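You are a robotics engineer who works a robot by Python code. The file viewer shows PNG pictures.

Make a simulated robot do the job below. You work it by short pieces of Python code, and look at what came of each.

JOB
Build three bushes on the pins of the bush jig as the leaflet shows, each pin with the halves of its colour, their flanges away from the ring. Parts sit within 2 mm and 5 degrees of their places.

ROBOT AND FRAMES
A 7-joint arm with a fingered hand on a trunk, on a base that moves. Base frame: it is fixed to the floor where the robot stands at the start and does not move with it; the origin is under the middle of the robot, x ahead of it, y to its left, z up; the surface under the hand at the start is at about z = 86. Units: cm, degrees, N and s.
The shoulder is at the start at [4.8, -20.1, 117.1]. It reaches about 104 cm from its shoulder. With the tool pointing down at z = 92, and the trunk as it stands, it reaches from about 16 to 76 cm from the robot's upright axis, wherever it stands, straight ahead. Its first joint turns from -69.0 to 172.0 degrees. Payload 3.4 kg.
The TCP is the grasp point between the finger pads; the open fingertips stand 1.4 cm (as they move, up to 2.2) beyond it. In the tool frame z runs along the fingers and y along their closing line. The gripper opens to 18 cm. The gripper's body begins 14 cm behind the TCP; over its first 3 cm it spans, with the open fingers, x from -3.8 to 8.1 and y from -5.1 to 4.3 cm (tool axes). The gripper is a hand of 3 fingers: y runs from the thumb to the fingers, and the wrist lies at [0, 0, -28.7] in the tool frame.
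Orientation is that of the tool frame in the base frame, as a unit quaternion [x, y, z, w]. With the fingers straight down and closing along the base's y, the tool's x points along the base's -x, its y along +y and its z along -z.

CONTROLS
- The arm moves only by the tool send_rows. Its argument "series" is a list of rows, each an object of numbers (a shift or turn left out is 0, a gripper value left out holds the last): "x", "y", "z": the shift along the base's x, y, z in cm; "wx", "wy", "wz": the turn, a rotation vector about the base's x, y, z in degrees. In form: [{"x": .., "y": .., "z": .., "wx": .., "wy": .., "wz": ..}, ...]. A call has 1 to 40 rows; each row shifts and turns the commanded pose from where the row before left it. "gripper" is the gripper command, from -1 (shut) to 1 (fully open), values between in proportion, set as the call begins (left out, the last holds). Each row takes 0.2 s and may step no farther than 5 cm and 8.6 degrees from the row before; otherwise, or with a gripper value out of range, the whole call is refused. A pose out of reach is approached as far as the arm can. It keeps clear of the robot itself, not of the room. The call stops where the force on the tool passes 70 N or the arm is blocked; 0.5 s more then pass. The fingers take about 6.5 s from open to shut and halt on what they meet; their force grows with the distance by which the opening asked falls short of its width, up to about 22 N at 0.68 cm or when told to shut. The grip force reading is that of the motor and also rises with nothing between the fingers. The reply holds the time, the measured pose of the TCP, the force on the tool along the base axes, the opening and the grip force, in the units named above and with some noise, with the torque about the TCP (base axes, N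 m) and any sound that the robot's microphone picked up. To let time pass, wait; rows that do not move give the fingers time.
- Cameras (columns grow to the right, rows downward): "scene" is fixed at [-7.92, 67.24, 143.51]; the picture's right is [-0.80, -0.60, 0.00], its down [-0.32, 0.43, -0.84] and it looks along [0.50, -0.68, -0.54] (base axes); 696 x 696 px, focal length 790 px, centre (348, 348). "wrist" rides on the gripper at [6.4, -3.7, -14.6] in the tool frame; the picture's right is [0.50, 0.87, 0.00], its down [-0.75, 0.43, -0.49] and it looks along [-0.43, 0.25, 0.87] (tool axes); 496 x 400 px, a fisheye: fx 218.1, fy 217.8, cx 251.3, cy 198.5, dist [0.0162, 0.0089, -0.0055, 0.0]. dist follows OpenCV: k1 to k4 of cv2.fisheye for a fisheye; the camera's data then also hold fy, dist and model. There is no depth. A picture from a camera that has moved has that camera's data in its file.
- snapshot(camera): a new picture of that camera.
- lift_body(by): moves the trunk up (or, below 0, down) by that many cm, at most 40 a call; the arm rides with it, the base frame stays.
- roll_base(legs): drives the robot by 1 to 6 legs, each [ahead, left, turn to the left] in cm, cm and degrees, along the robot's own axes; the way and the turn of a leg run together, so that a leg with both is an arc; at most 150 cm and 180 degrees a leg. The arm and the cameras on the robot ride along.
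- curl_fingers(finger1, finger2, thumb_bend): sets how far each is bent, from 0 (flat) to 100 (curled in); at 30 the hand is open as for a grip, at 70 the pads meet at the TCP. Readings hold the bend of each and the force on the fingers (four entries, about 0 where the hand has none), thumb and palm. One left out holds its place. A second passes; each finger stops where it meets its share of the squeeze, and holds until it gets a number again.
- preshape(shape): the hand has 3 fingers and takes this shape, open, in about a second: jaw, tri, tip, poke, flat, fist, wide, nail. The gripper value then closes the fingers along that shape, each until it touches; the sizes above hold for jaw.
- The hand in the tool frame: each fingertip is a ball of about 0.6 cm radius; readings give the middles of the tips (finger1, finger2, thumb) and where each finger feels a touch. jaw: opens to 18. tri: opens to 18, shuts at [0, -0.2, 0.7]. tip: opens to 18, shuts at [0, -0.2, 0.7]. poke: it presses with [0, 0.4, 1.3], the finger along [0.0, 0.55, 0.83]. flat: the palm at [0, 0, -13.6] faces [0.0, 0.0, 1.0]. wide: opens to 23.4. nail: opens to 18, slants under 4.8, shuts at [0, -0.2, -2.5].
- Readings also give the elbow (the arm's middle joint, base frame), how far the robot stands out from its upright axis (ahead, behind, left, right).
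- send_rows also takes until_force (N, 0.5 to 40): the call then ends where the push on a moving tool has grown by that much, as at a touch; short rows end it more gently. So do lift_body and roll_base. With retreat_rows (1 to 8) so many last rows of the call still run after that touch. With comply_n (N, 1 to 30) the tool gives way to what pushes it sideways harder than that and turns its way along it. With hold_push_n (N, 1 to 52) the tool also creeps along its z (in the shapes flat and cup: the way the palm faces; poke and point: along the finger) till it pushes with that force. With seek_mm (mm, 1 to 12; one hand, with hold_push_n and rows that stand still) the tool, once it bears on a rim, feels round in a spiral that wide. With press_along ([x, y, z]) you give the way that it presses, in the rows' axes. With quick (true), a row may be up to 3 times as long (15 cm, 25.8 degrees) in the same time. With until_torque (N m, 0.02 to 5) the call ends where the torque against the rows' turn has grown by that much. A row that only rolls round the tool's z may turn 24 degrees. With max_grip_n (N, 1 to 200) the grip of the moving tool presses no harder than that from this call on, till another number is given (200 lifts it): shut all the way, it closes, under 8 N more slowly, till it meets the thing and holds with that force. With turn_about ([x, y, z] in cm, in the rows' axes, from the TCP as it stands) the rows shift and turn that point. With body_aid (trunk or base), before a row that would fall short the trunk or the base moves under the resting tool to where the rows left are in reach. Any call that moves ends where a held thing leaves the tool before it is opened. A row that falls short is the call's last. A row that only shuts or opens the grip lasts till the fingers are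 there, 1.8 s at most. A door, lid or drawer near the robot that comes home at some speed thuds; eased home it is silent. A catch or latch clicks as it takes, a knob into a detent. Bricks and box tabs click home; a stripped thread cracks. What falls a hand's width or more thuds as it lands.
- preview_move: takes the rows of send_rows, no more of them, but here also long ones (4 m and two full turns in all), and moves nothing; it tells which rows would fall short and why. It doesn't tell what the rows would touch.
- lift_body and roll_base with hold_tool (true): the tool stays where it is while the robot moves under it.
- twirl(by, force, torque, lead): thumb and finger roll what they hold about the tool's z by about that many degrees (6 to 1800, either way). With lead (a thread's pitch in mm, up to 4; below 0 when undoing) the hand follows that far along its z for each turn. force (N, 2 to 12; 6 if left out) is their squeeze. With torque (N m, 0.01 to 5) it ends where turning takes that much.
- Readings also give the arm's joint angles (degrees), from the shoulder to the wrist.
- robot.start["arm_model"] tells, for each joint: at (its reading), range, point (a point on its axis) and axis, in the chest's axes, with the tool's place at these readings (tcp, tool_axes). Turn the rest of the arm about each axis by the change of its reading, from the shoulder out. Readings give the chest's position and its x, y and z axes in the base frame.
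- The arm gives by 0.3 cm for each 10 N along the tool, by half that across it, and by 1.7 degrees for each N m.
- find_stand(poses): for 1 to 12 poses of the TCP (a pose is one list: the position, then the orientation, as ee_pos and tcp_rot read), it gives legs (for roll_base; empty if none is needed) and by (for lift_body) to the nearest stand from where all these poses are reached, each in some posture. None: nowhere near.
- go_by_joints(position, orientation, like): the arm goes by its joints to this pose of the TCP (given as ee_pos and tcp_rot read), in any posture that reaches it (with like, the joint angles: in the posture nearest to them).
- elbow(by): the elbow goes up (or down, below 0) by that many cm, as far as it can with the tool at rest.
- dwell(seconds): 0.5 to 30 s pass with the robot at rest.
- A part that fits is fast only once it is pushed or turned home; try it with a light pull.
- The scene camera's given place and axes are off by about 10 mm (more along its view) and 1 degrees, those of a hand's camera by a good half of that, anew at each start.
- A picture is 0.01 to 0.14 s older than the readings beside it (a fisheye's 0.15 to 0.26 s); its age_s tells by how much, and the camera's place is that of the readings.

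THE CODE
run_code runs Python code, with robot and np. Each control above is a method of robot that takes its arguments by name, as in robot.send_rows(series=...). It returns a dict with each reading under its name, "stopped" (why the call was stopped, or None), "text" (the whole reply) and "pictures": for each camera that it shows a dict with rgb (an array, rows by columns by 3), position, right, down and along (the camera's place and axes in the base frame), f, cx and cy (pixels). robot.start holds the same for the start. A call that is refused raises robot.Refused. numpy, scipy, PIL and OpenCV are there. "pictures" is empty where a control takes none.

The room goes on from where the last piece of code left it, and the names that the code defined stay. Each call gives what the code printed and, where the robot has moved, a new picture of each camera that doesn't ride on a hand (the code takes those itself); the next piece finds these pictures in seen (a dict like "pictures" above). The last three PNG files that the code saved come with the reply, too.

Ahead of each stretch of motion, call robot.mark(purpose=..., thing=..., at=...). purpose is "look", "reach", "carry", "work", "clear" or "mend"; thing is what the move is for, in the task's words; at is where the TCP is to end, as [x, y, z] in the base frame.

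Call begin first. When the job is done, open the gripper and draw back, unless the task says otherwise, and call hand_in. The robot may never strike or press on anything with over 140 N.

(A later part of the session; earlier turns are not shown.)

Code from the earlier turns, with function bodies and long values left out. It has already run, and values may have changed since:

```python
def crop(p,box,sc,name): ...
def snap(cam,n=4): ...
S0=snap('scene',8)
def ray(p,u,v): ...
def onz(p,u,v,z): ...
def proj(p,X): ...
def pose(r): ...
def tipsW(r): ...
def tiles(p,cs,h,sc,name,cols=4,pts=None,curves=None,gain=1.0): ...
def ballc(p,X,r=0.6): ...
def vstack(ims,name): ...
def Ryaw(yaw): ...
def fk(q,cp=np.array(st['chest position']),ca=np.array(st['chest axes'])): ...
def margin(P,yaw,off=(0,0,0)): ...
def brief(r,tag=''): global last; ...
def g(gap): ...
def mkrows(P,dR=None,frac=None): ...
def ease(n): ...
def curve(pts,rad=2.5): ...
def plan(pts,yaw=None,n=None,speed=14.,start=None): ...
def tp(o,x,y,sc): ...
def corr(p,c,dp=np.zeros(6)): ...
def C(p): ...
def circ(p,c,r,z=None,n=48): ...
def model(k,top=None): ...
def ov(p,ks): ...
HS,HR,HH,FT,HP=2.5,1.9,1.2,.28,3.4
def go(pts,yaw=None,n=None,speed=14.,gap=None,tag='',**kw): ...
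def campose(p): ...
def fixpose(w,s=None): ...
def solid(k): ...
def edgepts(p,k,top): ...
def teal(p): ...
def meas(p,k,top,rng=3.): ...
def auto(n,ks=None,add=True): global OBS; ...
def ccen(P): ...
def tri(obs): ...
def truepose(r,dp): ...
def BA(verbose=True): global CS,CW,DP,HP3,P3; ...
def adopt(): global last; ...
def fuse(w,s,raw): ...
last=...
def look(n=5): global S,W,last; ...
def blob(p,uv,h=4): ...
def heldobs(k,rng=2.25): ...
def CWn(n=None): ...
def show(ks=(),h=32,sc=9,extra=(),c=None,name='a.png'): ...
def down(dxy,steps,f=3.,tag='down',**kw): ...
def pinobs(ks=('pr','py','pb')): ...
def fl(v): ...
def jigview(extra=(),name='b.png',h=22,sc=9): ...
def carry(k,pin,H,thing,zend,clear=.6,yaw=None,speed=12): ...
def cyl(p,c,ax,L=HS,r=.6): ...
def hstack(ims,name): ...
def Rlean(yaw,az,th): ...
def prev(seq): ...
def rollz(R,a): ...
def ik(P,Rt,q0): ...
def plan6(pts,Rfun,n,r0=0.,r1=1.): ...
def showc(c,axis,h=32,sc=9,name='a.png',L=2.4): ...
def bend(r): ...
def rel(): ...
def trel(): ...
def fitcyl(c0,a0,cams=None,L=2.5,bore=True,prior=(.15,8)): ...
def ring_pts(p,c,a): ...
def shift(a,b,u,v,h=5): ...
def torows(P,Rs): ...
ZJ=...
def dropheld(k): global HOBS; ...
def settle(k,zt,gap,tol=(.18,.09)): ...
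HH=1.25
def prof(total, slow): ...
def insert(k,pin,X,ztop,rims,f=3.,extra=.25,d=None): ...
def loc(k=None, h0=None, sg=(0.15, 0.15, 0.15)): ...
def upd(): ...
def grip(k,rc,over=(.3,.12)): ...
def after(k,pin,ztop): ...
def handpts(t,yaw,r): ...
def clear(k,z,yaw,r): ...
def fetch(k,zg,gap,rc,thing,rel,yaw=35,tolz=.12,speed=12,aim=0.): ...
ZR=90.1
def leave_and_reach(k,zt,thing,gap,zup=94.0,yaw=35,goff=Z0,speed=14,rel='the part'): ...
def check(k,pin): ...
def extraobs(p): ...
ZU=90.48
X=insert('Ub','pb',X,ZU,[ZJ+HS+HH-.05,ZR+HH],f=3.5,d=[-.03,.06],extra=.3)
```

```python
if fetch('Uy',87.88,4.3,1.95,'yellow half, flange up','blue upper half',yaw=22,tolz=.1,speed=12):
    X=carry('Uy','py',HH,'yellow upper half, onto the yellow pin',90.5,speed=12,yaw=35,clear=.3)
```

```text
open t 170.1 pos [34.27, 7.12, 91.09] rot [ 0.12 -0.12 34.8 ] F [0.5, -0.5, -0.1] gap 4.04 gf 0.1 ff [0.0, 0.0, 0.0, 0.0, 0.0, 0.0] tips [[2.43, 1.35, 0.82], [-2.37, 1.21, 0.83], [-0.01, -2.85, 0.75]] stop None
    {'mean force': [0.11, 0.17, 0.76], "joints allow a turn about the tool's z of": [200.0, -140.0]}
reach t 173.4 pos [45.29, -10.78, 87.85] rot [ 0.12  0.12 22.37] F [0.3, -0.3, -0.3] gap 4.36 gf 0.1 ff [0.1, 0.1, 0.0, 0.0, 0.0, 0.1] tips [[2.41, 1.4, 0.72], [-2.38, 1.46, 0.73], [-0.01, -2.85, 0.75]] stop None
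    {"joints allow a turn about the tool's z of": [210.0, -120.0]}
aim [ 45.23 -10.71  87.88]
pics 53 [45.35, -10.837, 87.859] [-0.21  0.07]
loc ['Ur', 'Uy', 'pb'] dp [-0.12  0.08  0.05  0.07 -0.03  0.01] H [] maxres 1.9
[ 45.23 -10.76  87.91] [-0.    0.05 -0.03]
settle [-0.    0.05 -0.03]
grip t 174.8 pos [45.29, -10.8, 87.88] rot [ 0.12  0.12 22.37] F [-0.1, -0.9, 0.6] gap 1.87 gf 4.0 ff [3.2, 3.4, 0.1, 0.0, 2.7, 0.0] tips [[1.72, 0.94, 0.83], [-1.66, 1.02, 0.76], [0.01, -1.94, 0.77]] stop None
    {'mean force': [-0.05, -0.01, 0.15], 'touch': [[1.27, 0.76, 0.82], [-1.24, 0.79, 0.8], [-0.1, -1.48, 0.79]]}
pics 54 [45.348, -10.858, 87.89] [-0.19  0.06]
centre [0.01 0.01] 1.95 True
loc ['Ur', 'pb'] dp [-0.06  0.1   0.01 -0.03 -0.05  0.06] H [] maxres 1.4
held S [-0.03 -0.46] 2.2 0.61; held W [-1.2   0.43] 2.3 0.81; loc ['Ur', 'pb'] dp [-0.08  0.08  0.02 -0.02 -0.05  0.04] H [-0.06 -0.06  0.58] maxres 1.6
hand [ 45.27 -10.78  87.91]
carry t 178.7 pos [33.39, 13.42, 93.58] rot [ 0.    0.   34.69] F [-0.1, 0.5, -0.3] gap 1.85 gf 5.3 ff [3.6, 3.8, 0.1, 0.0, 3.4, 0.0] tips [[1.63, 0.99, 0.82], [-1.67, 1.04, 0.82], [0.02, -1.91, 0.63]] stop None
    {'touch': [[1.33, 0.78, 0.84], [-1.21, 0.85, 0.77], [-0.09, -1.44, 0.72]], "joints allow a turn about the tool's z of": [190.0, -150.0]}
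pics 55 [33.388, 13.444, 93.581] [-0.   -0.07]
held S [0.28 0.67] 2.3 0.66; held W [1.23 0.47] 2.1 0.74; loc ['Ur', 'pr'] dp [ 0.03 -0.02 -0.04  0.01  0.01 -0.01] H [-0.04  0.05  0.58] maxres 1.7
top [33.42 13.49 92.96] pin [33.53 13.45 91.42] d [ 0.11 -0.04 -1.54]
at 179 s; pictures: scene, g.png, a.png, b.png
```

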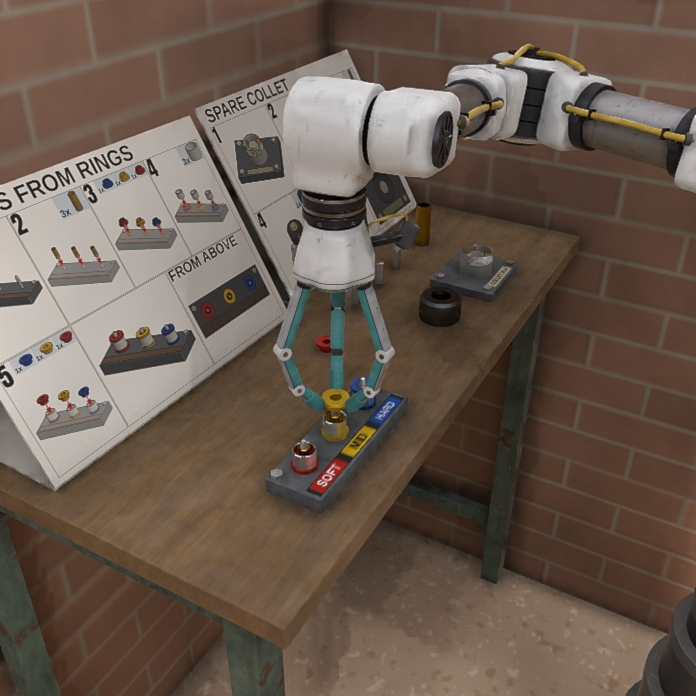

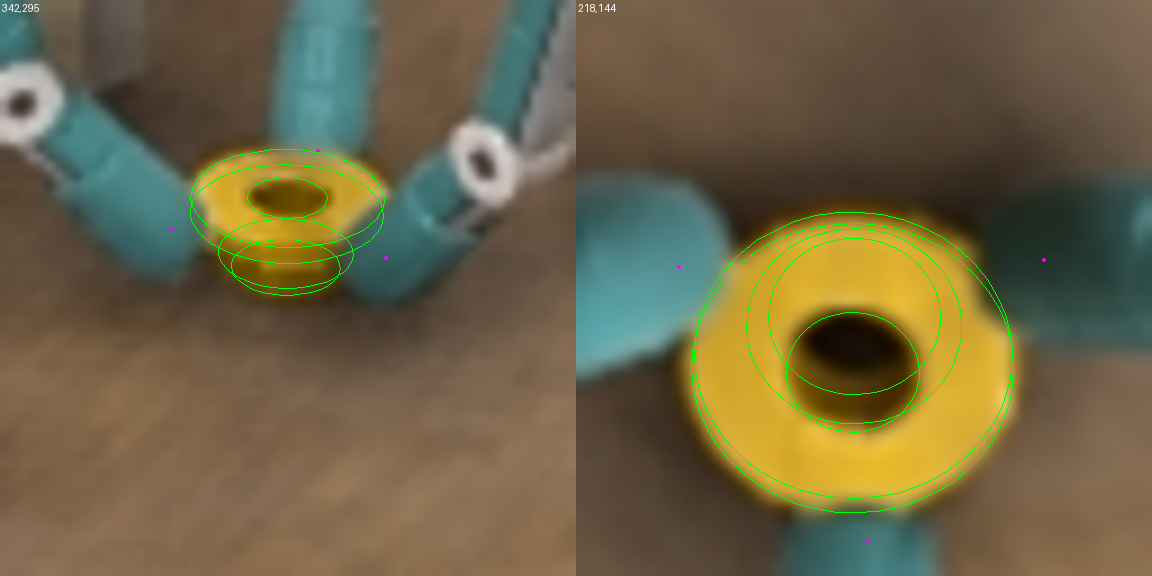

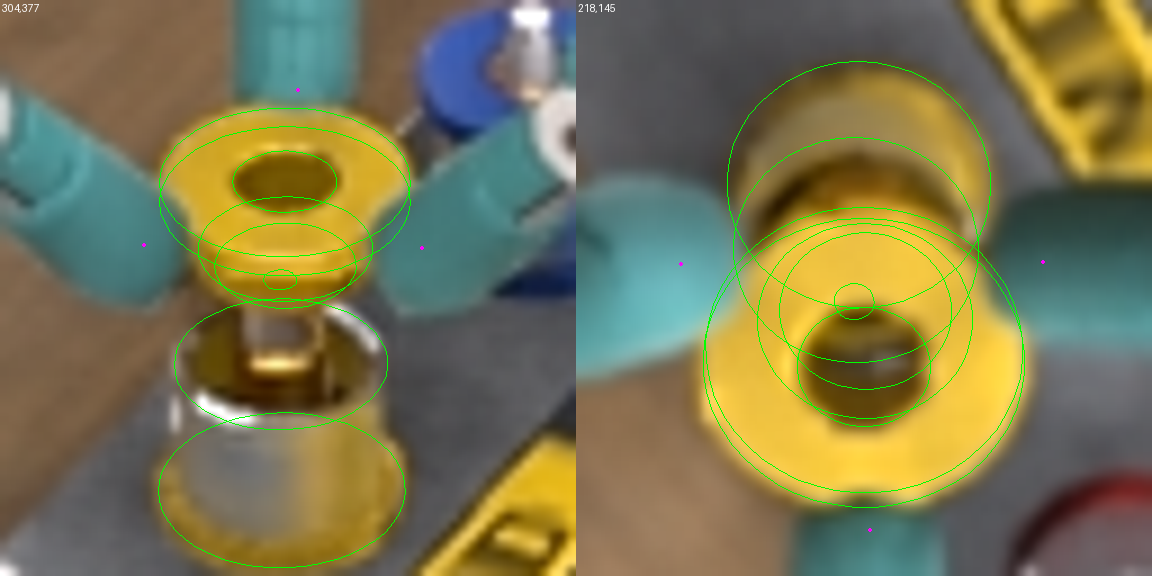

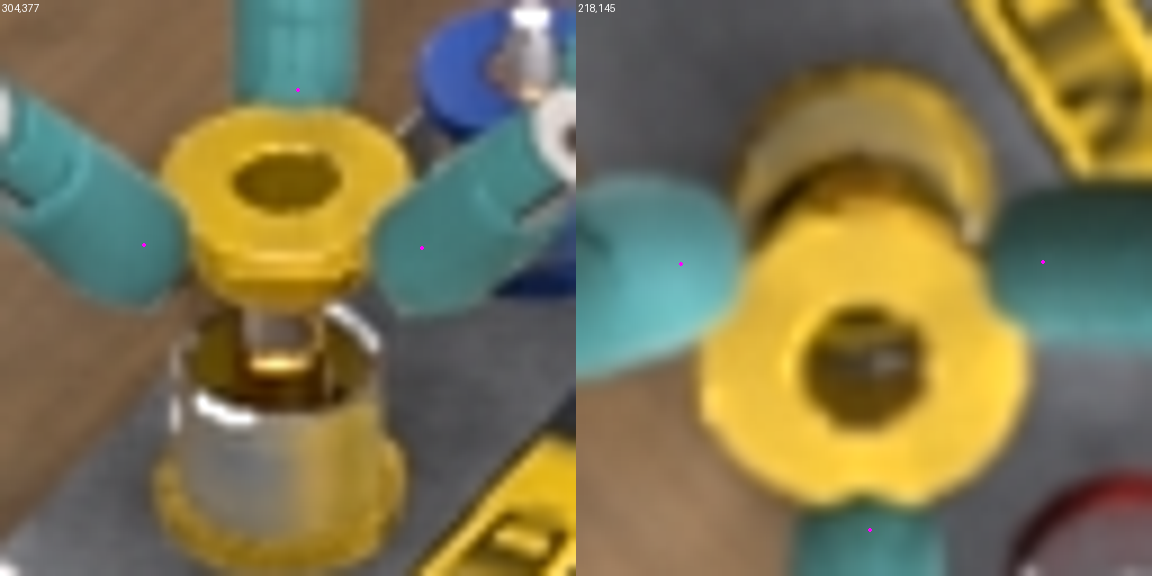

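```python
ZU=90.52
X=insert('Uy','py',X,ZU,[ZJ+HS+HH-.05,ZR+HH],f=3.5,d=[.11,-.04],extra=.3)
```

```text
down t 183.6 pos [33.51, 13.49, 91.11] rot [ 0.12  0.   34.69] F [-0.9, -0.2, 0.9] gap 1.85 gf 5.7 ff [3.8, 3.9, 0.0, 0.1, 3.4, 0.0] tips [[1.75, 0.96, 0.82], [-1.63, 1.0, 0.82], [0.02, -1.91, 0.63]] stop stopped in row 21: the force on the tool changed by as much as was asked; the commanded pose now lies on the row's line, as far along as the tool got
    {'touch': [[1.26, 0.69, 0.83], [-1.21, 0.84, 0.81], [-0.1, -1.43, 0.71]], "joints allow a turn about the tool's z of": [190.0, -150.0], 'stopped in row 21': "the force on the tool changed by as much as was asked; the commanded pose now lies on the row's line, as far along as the tool got"}
went 2.43 of 2.74
pics 56 [33.514, 13.449, 91.087] [-0.01  0.07]
loc ['Ur'] dp [ 0.    0.04 -0.02  0.04  0.02  0.06] H [] maxres 0.3
top [33.52 13.56 90.49] off [-0.01  0.11 -0.03]
at 184 s; pictures: scene, a.png, b.png
```

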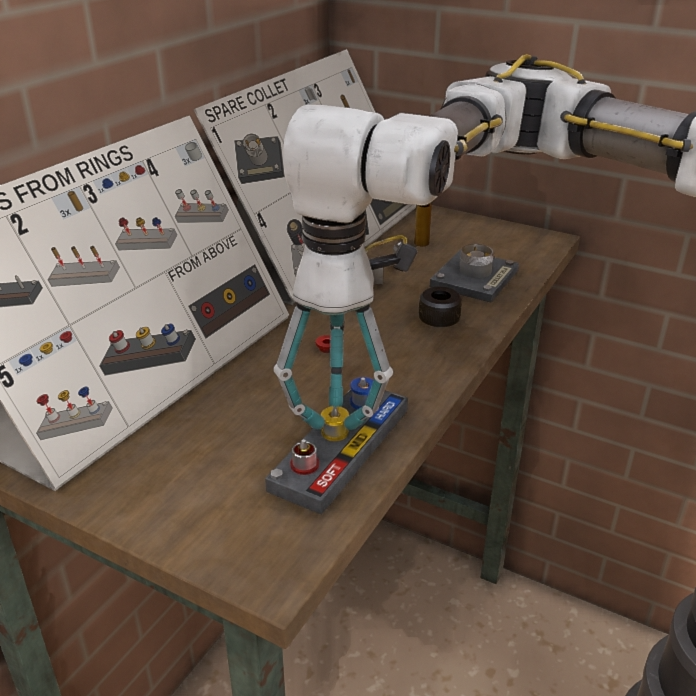

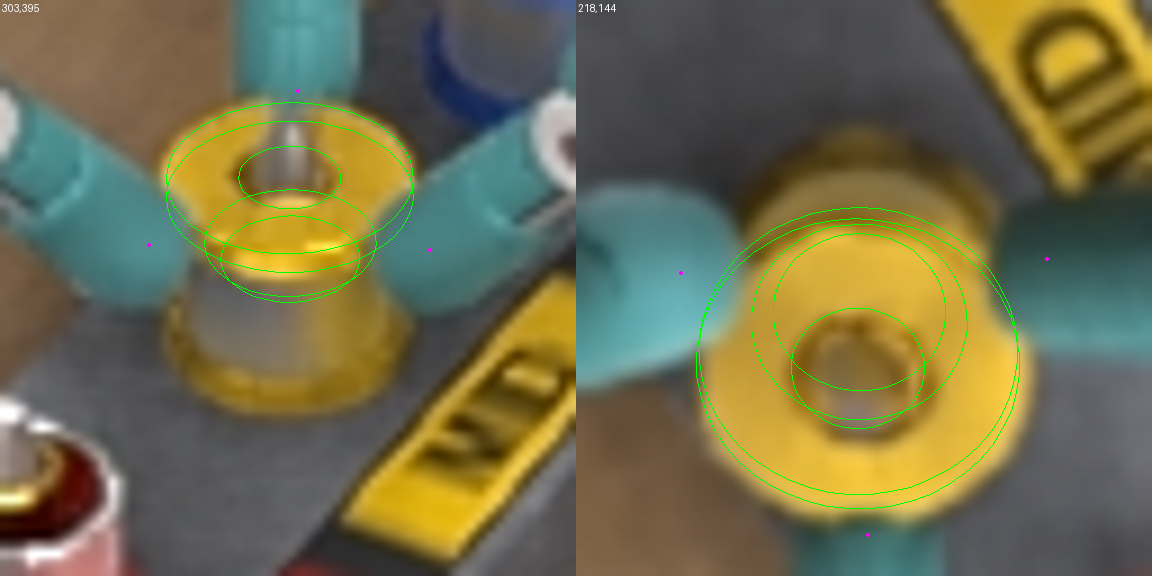

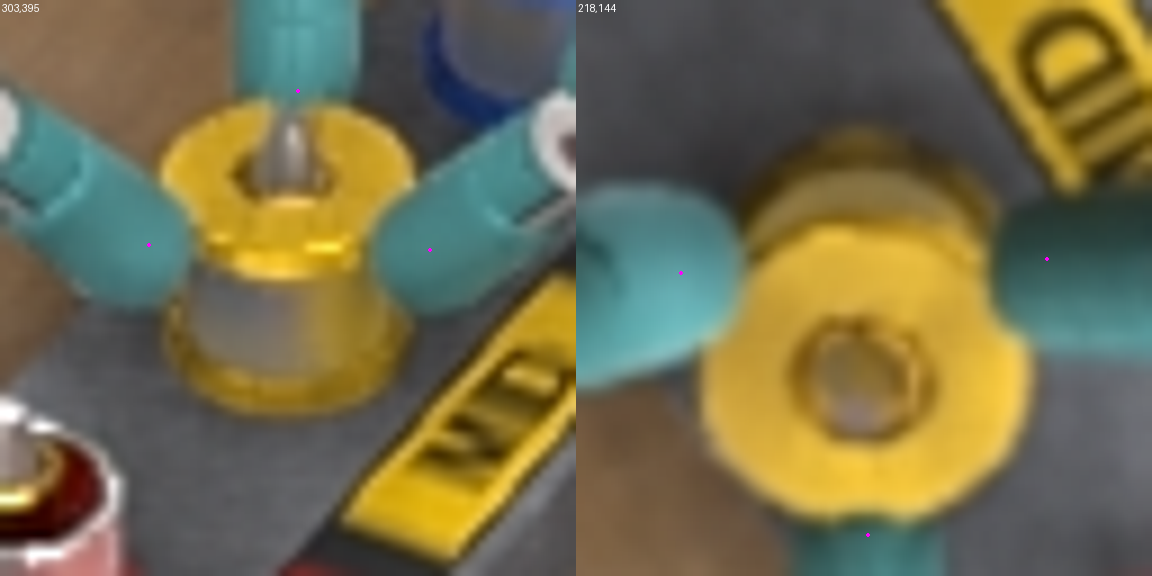

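```python
if fetch('Ur',87.88,4.3,1.95,'red half, flange up','yellow upper half',yaw=35,tolz=.1,speed=12):
    X=carry('Ur','pr',HH,'red upper half, onto the red pin',90.5,speed=12,yaw=35,clear=.3)
```

```text
open t 184.6 pos [33.47, 13.44, 91.13] rot [ 0.    0.   34.69] F [-0.2, 0.1, -0.3] gap 3.94 gf 0.1 ff [0.1, 0.1, 0.0, 0.1, 0.1, 0.0] tips [[2.39, 1.4, 0.83], [-2.27, 1.43, 0.79], [0.0, -2.71, 0.68]] stop None
    {'mean force': [0.11, 0.14, 0.8], "joints allow a turn about the tool's z of": [190.0, -150.0]}
reach t 187.9 pos [46.82, -1.74, 87.69] rot [-0.12 -0.12 35.17] F [-0.5, 0.6, -0.3] gap 4.19 gf 0.1 ff [0.0, 0.0, 0.1, 0.1, 0.1, 0.0] tips [[2.37, 1.38, 0.68], [-2.41, 1.42, 0.78], [-0.03, -2.82, 0.67]] stop None
    {"joints allow a turn about the tool's z of": [220.0, -120.0]}
aim [46.67 -1.84 87.88]
pics 57 [46.843, -1.782, 87.796] [ 0.07 -0.16]
loc ['Ur', 'py', 'pb'] dp [-0.2   0.05 -0.04 -0.03 -0.02 -0.04] H [] maxres 1.1
[46.64 -1.73 87.76] [ 0.02 -0.11  0.12]
settle [ 0.02 -0.11  0.12]
settle t 188.6 pos [46.87, -1.78, 88.0] rot [-0.23 -0.12 35.17] F [0.4, -0.3, 0.5] gap 3.74 gf 0.2 ff [0.1, 0.0, 0.0, 0.0, 0.0, 0.0] tips [[2.19, 1.33, 0.78], [-2.19, 1.33, 0.73], [0.0, -2.45, 0.7]] stop None
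    {"joints allow a turn about the tool's z of": [220.0, -120.0]}
grip t 189.9 pos [46.87, -1.79, 88.02] rot [-0.23 -0.12 35.17] F [0.1, 0.5, 0.8] gap 1.94 gf 5.0 ff [4.0, 3.3, 0.1, 0.1, 3.7, 0.0] tips [[1.7, 0.92, 0.75], [-1.62, 0.98, 0.8], [-0.03, -1.98, 0.7]] stop None
    {'mean force': [-0.05, -0.02, 0.13], 'touch': [[1.28, 0.64, 0.78], [-1.32, 0.7, 0.84], [-0.02, -1.58, 0.75]]}
pics 58 [46.855, -1.873, 88.003] [ 0.09 -0.2 ]
centre [ 0.02 -0.05] 1.94 True
loc ['pb'] dp [ 0.01 -0.04 -0.07 -0.04 -0.07  0.04] H [] maxres 1.3
held S [-0.06  0.48] 1.8 0.63; held W [-0.9   0.76] 1.8 0.79; loc ['pb'] dp [-0.04 -0.04 -0.11 -0.03 -0.04  0.  ] H [-0.06 -0.07  0.64] maxres 1.0
hand [46.82 -1.91 87.89]
carry t 193.7 pos [32.28, 19.95, 93.64] rot [ 0.23  0.   35.28] F [0.7, -0.1, -1.0] gap 1.93 gf 5.8 ff [4.0, 3.5, 0.0, 0.0, 3.7, 0.0] tips [[1.73, 1.04, 0.78], [-1.62, 0.98, 0.8], [0.04, -1.91, 0.65]] stop None
    {'touch': [[1.24, 0.83, 0.82], [-1.26, 0.76, 0.78], [0.01, -1.53, 0.74]], "joints allow a turn about the tool's z of": [190.0, -150.0]}
pics 59 [32.32, 19.899, 93.559] [-0.09  0.22]
held S [ 0.62 -0.85] 2.1 0.71; held W [1.45 0.93] 1.3 0.78; loc [] dp [-0.   -0.01  0.01 -0.    0.    0.  ] H [-0.    0.03  0.47] maxres 1.1
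top [32.3  19.92 93.1 ] pin [32.72 19.79 91.42] d [ 0.42 -0.13 -1.68]
at 194 s; pictures: scene, g.png, a.png, b.png
```

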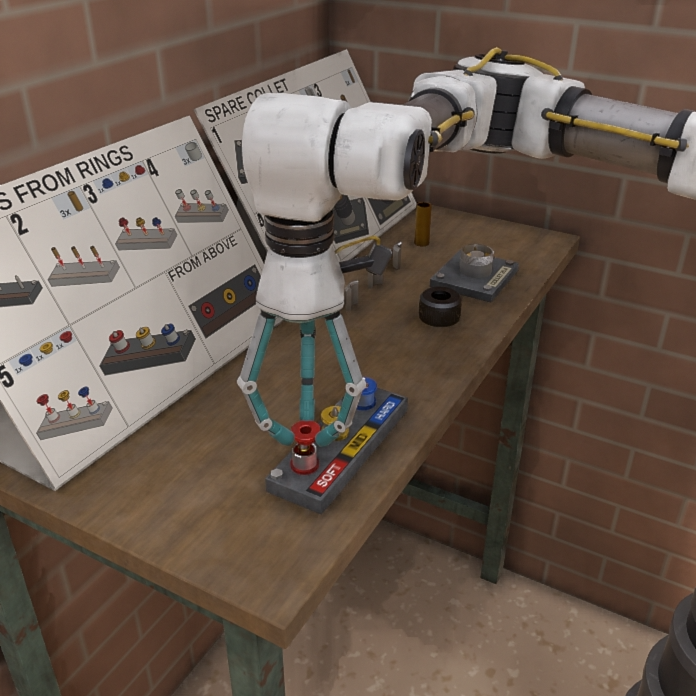

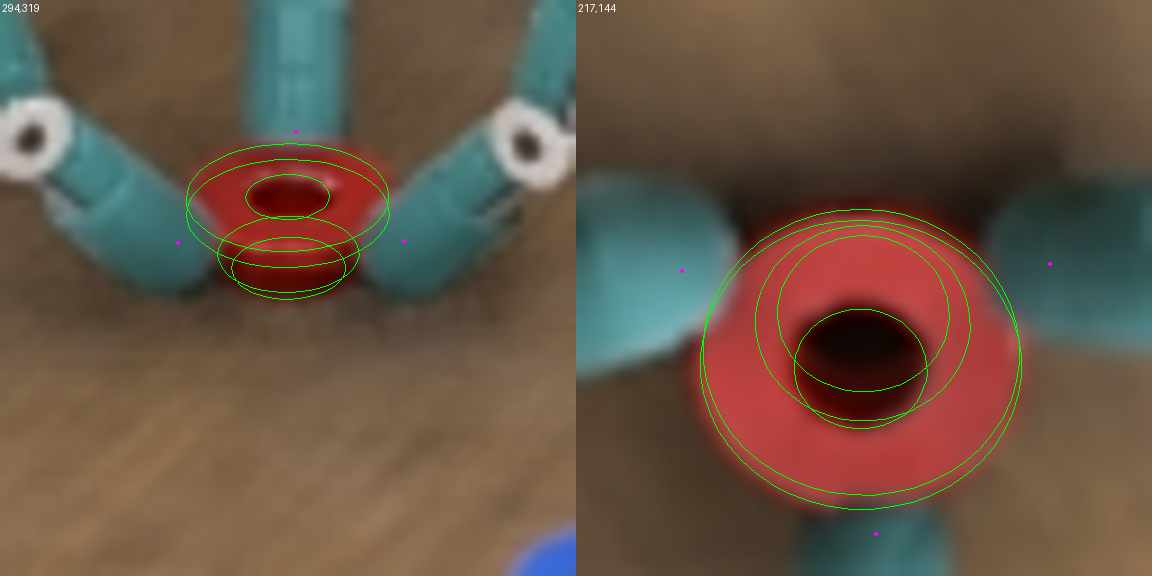

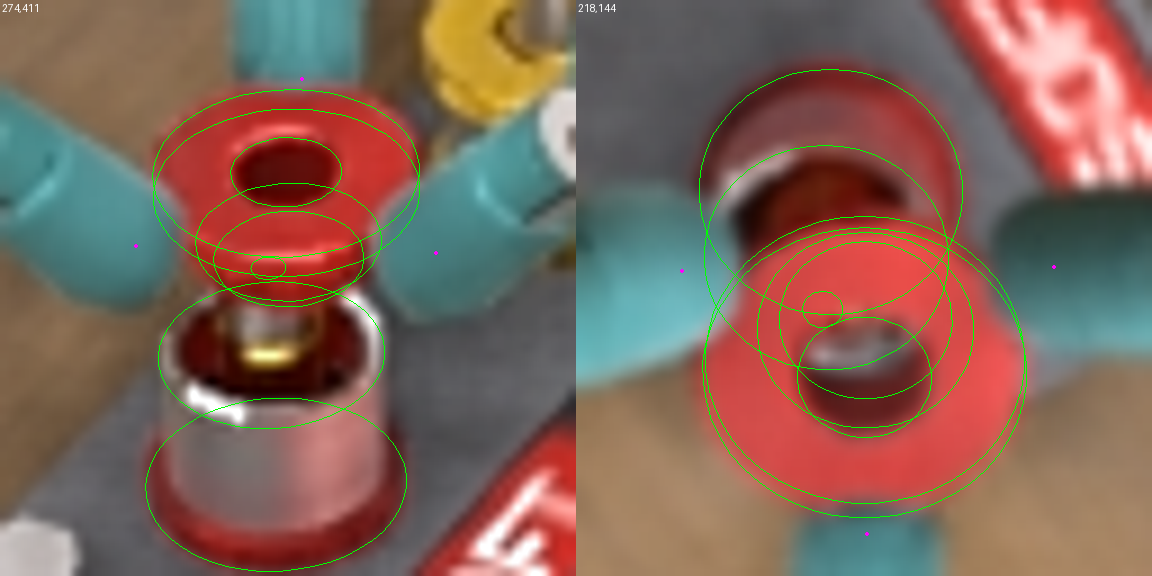

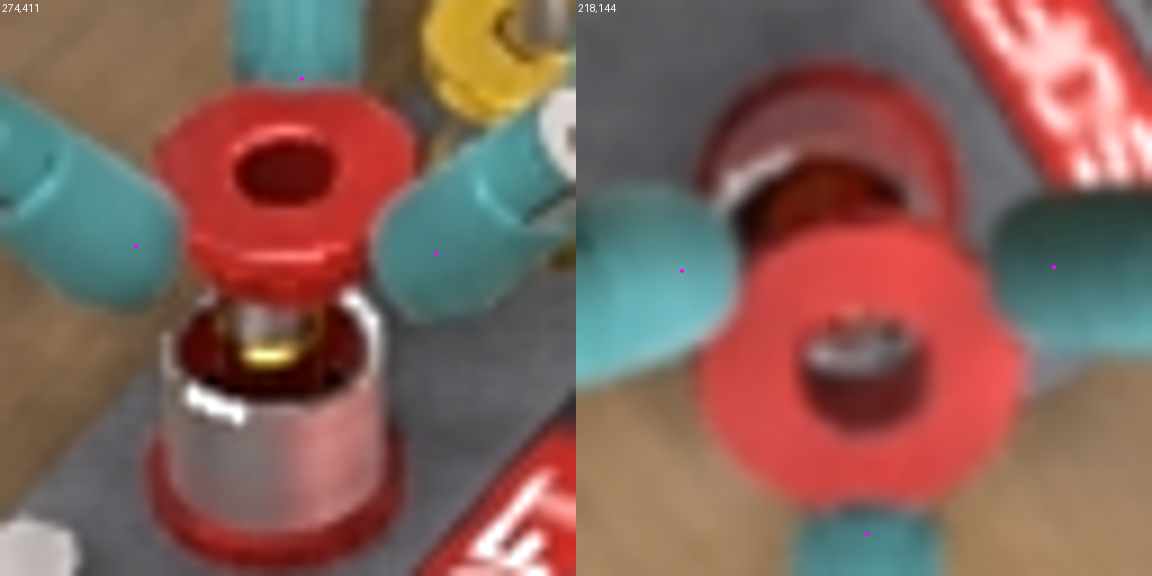

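```python
HP3['Ur'][2]=.55;X[2]-=.08
X=insert('Ur','pr',X,ZU,[ZJ+HS+HH-.05,ZR+HH],f=3.5,d=[.40,-.14],extra=.3)
```

```text
down t 196.5 pos [32.83, 19.74, 92.37] rot [ 0.47  0.   35.17] F [-0.1, -0.8, 1.4] gap 1.91 gf 6.0 ff [4.3, 3.6, 0.0, 0.0, 3.9, 0.0] tips [[1.73, 1.04, 0.78], [-1.62, 0.98, 0.8], [0.04, -1.91, 0.65]] stop stopped in row 11: the force on the tool changed by as much as was asked; the commanded pose now lies on the row's line, as far along as the tool got
    {'touch': [[1.32, 0.83, 0.82], [-1.3, 0.75, 0.8], [0.14, -1.54, 0.69]], "joints allow a turn about the tool's z of": [190.0, -150.0], 'stopped in row 11': "the force on the tool changed by as much as was asked; the commanded pose now lies on the row's line, as far along as the tool got"}
went 1.2 of 2.8
pics 60 [32.867, 19.679, 92.374] [-0.12  0.38]
loc [] dp [ 0.  0.  0. -0. -0. -0.] H [] maxres None
top [32.85 19.71 91.82] off [ 0.13 -0.08  1.3 ]
at 197 s; pictures: scene, a.png, b.png
```

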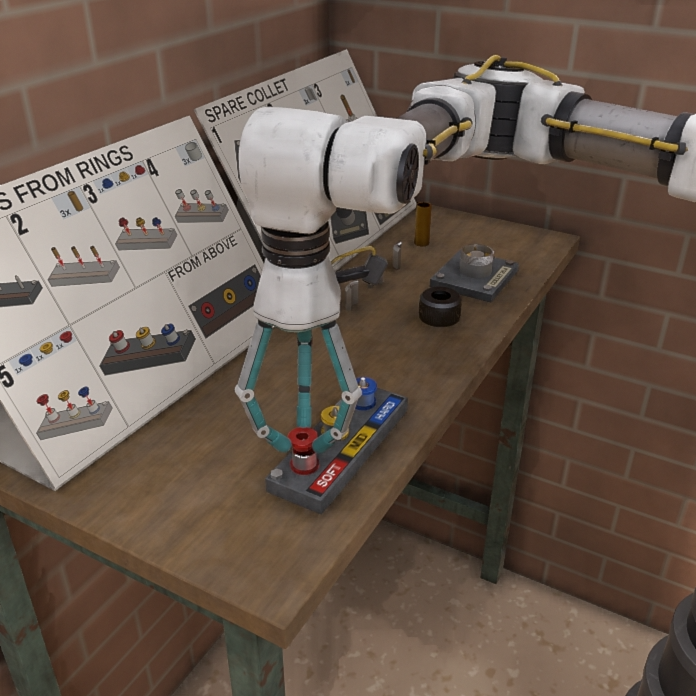

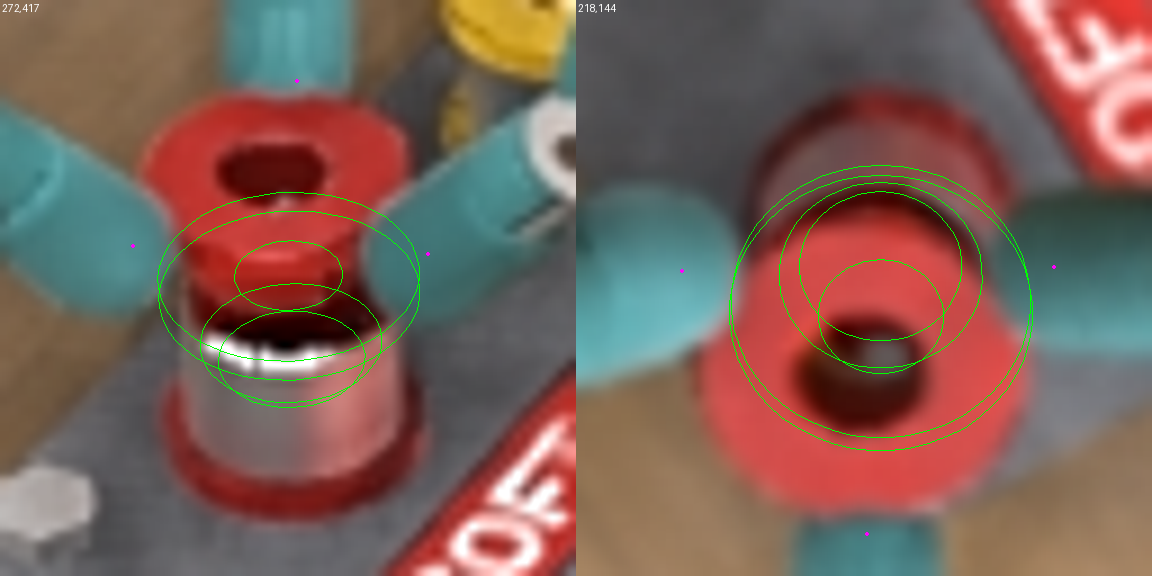

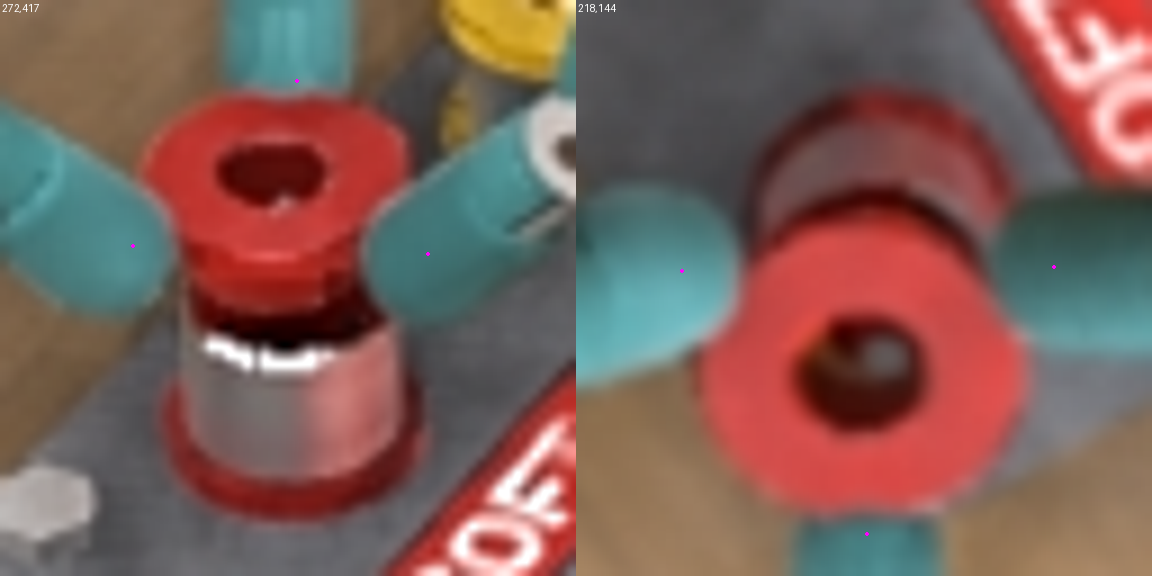

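```python
rows=[dict(x=-.07,y=.02,z=.05),dict(x=-.04,y=.01,z=0.)]+[dict(z=-s) for s in[.05,.07,.08,.08,.08,.08,.1,.15,.2,.2,.15,.1,.08,.08,.08,.06]]
r=robot.send_rows(series=rows,until_force=3.5);brief(r)
X=after('Ur','pr',ZU)
```

```text
t 200.6 pos [32.86, 19.73, 91.04] rot [ 0.47  0.   35.17] F [-0.7, -0.1, 1.8] gap 1.9 gf 5.7 ff [4.0, 3.9, 0.1, 0.0, 3.7, 0.1] tips [[1.73, 1.04, 0.78], [-1.62, 0.98, 0.8], [0.04, -1.91, 0.65]] stop stopped in row 18: the force on the tool changed by as much as was asked; the commanded pose now lies on the row's line, as far along as the tool got
    {'touch': [[1.33, 0.82, 0.82], [-1.26, 0.8, 0.78], [0.12, -1.55, 0.69]], "joints allow a turn about the tool's z of": [190.0, -150.0], 'stopped in row 18': "the force on the tool changed by as much as was asked; the commanded pose now lies on the row's line, as far along as the tool got"}
pics 61 [32.814, 19.729, 91.073] [-0.18  0.36]
loc [] dp [ 0.  0.  0. -0. -0. -0.] H [] maxres None
top [32.79 19.76 90.52] off [ 0.08 -0.03  0.  ]
at 201 s; pictures: scene, a.png, b.png
```

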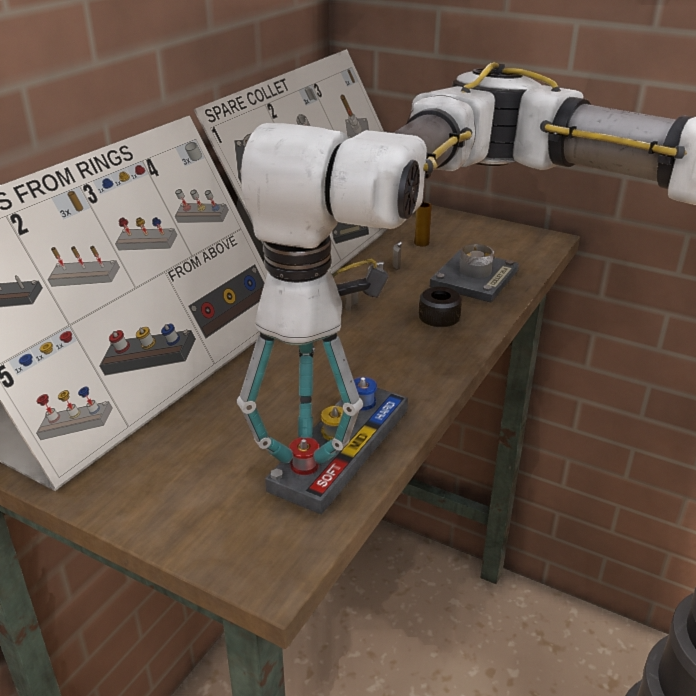

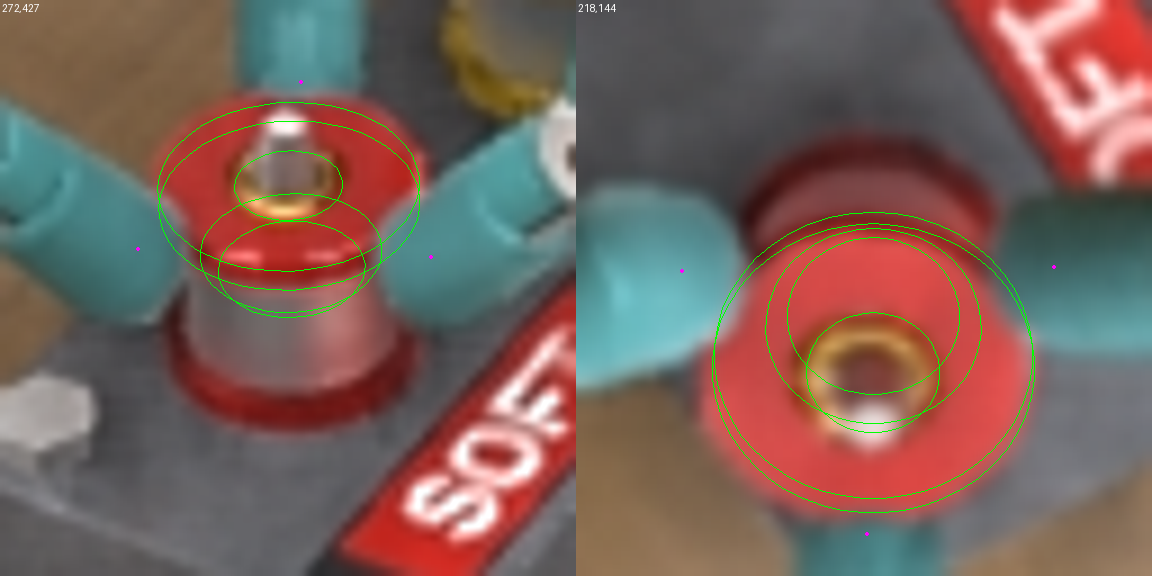

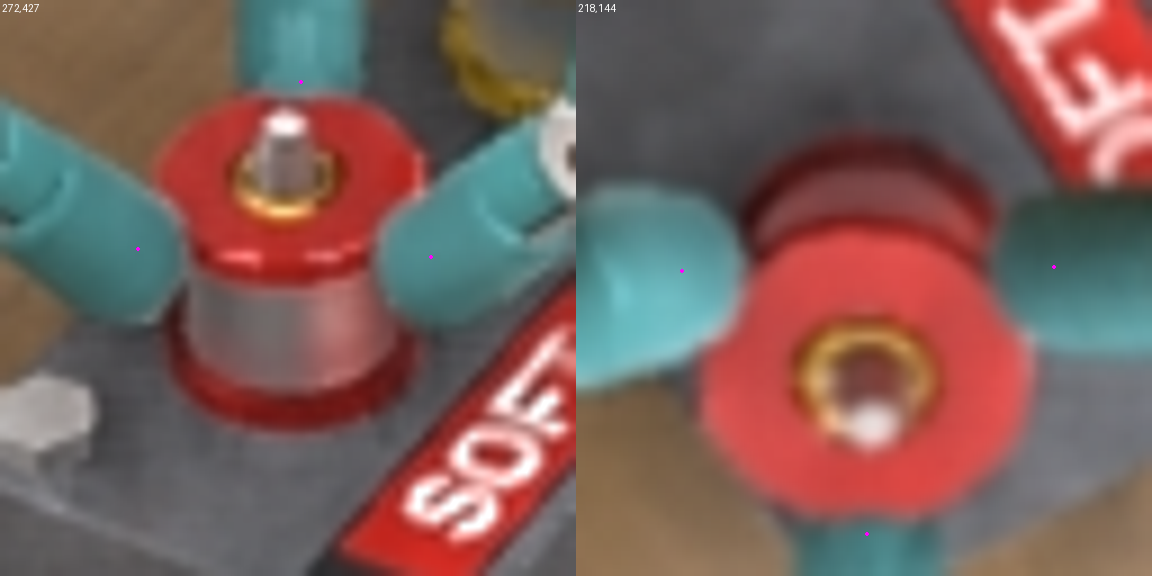

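```python
t,R=pose(last);tg=[33.0,24.0,106.0]
robot.mark(purpose='clear',thing='red upper half',at=tg)
r=robot.send_rows(series=[dict(x=0.)]*2,gripper=g(4.3));brief(r,'open')
r=robot.send_rows(series=plan([[t[0],t[1],97],tg],None,13),gripper=1);brief(r,'back')
look(8);t,R=loc()
ex=[]
for k in('pr','py','pb'):
    c=np.r_[P3[k][:2],0];ex+=[(c,1.52,90.55),(c,1.52,ZJ),(c,.6,90.55)]
    ms=meas(C(S),'U',np.r_[P3[k][:2],90.55]);print(k,ms[1].round(2))
jigview(ex)
p=CWn();cs=[proj(p,P3[k]-[0,0,1.3])[0] for k in('pr','py','pb')]
vstack([tiles(p,cs,18,11,None,curves=[circ(p,*m) for m in ex],gain=1.2),tiles(p,cs,18,11,None,gain=1.2)],'w.png')
hstack([tiles(q,[(430,260)],95,3,None,gain=1.3) for q in(S0,S)],'a.png')
```

```text
open t 201.9 pos [32.8, 19.75, 91.04] rot [ 0.35  0.   35.17] F [-0.2, -0.2, 0.4] gap 4.43 gf 0.1 ff [0.0, 0.0, 0.0, 0.0, 0.0, 0.0] tips [[2.31, 1.33, 0.65], [-2.49, 1.4, 0.71], [0.0, -2.69, 0.67]] stop None
    {'mean force': [-0.44, 0.23, 0.63], "joints allow a turn about the tool's z of": [190.0, -150.0]}
back t 204.9 pos [32.92, 24.03, 106.04] rot [ 0.35  0.   35.17] F [-0.2, -0.2, 0.0] gap 17.98 gf 0.1 ff [0.1, 0.0, 0.0, 0.1, 0.0, 0.0] tips [[8.44, 4.78, 0.86], [-8.39, 4.77, 0.8], [-0.02, -9.57, 0.73]] stop None
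    {"joints allow a turn about the tool's z of": [230.0, -150.0]}
pics 62 [32.9, 23.95, 106.032] [-0.13  0.25]
loc ['pr', 'pb'] dp [-0.01 -0.01 -0.01 -0.01  0.02 -0.02] H [] maxres 0.6
pr [ 0.58 -1.5 ]
py [-0.19 -0.17]
pb [ 0.17 -0.92]
at 205 s; pictures: scene, b.png, w.png, a.png
```

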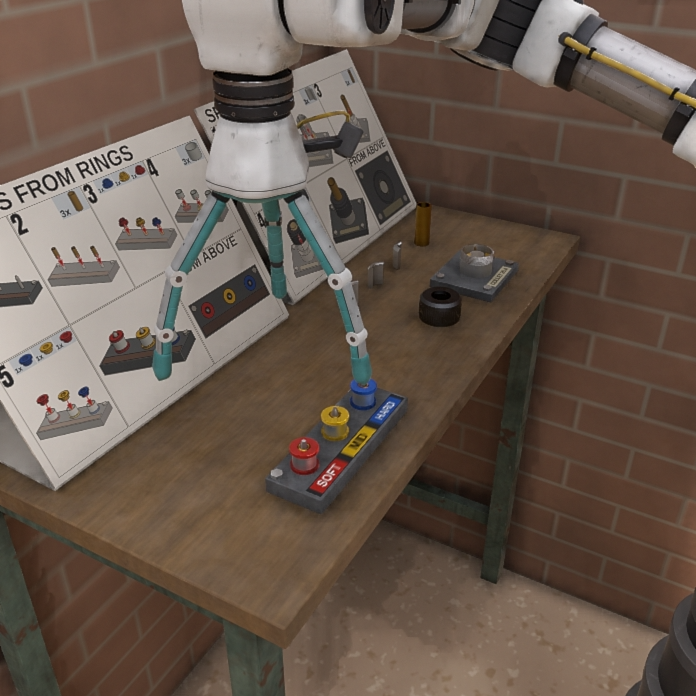

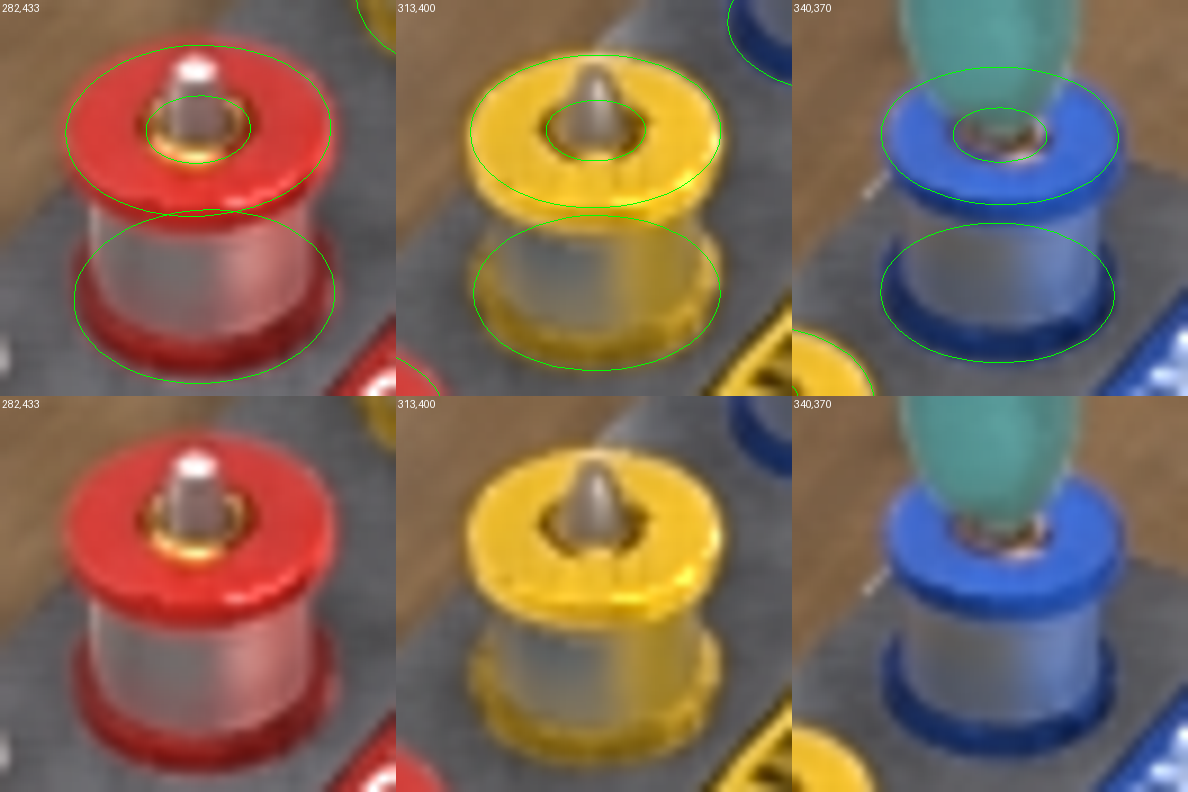

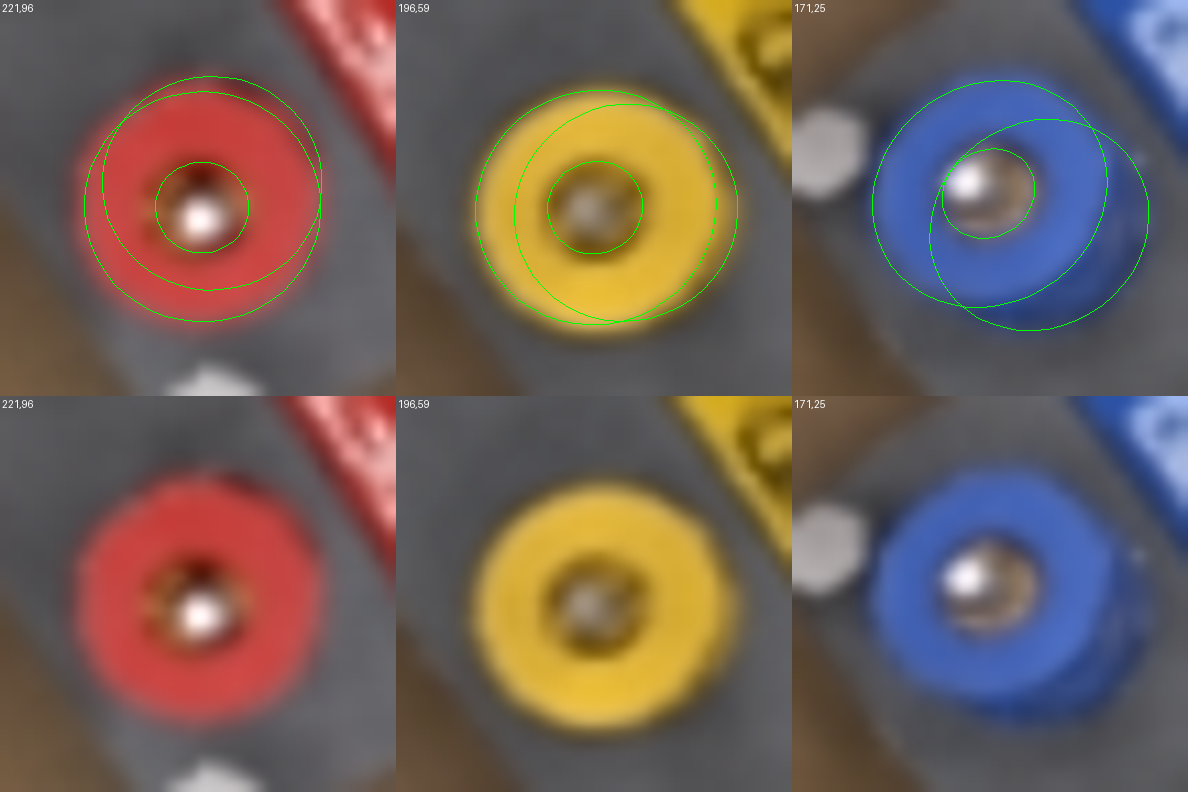

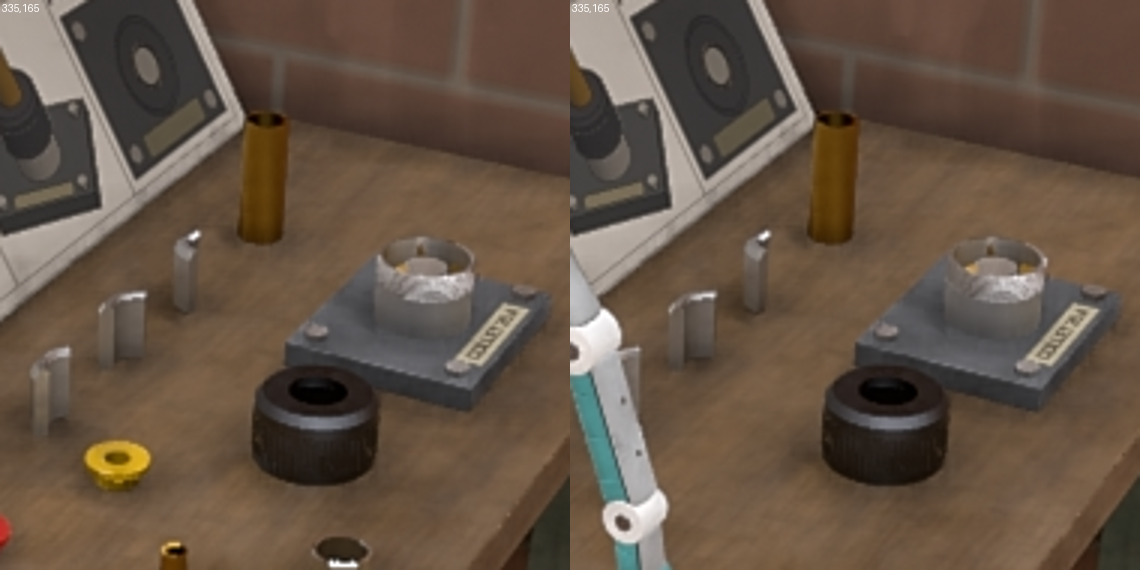

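Request:
hand_in()

```text
Handed in.
```

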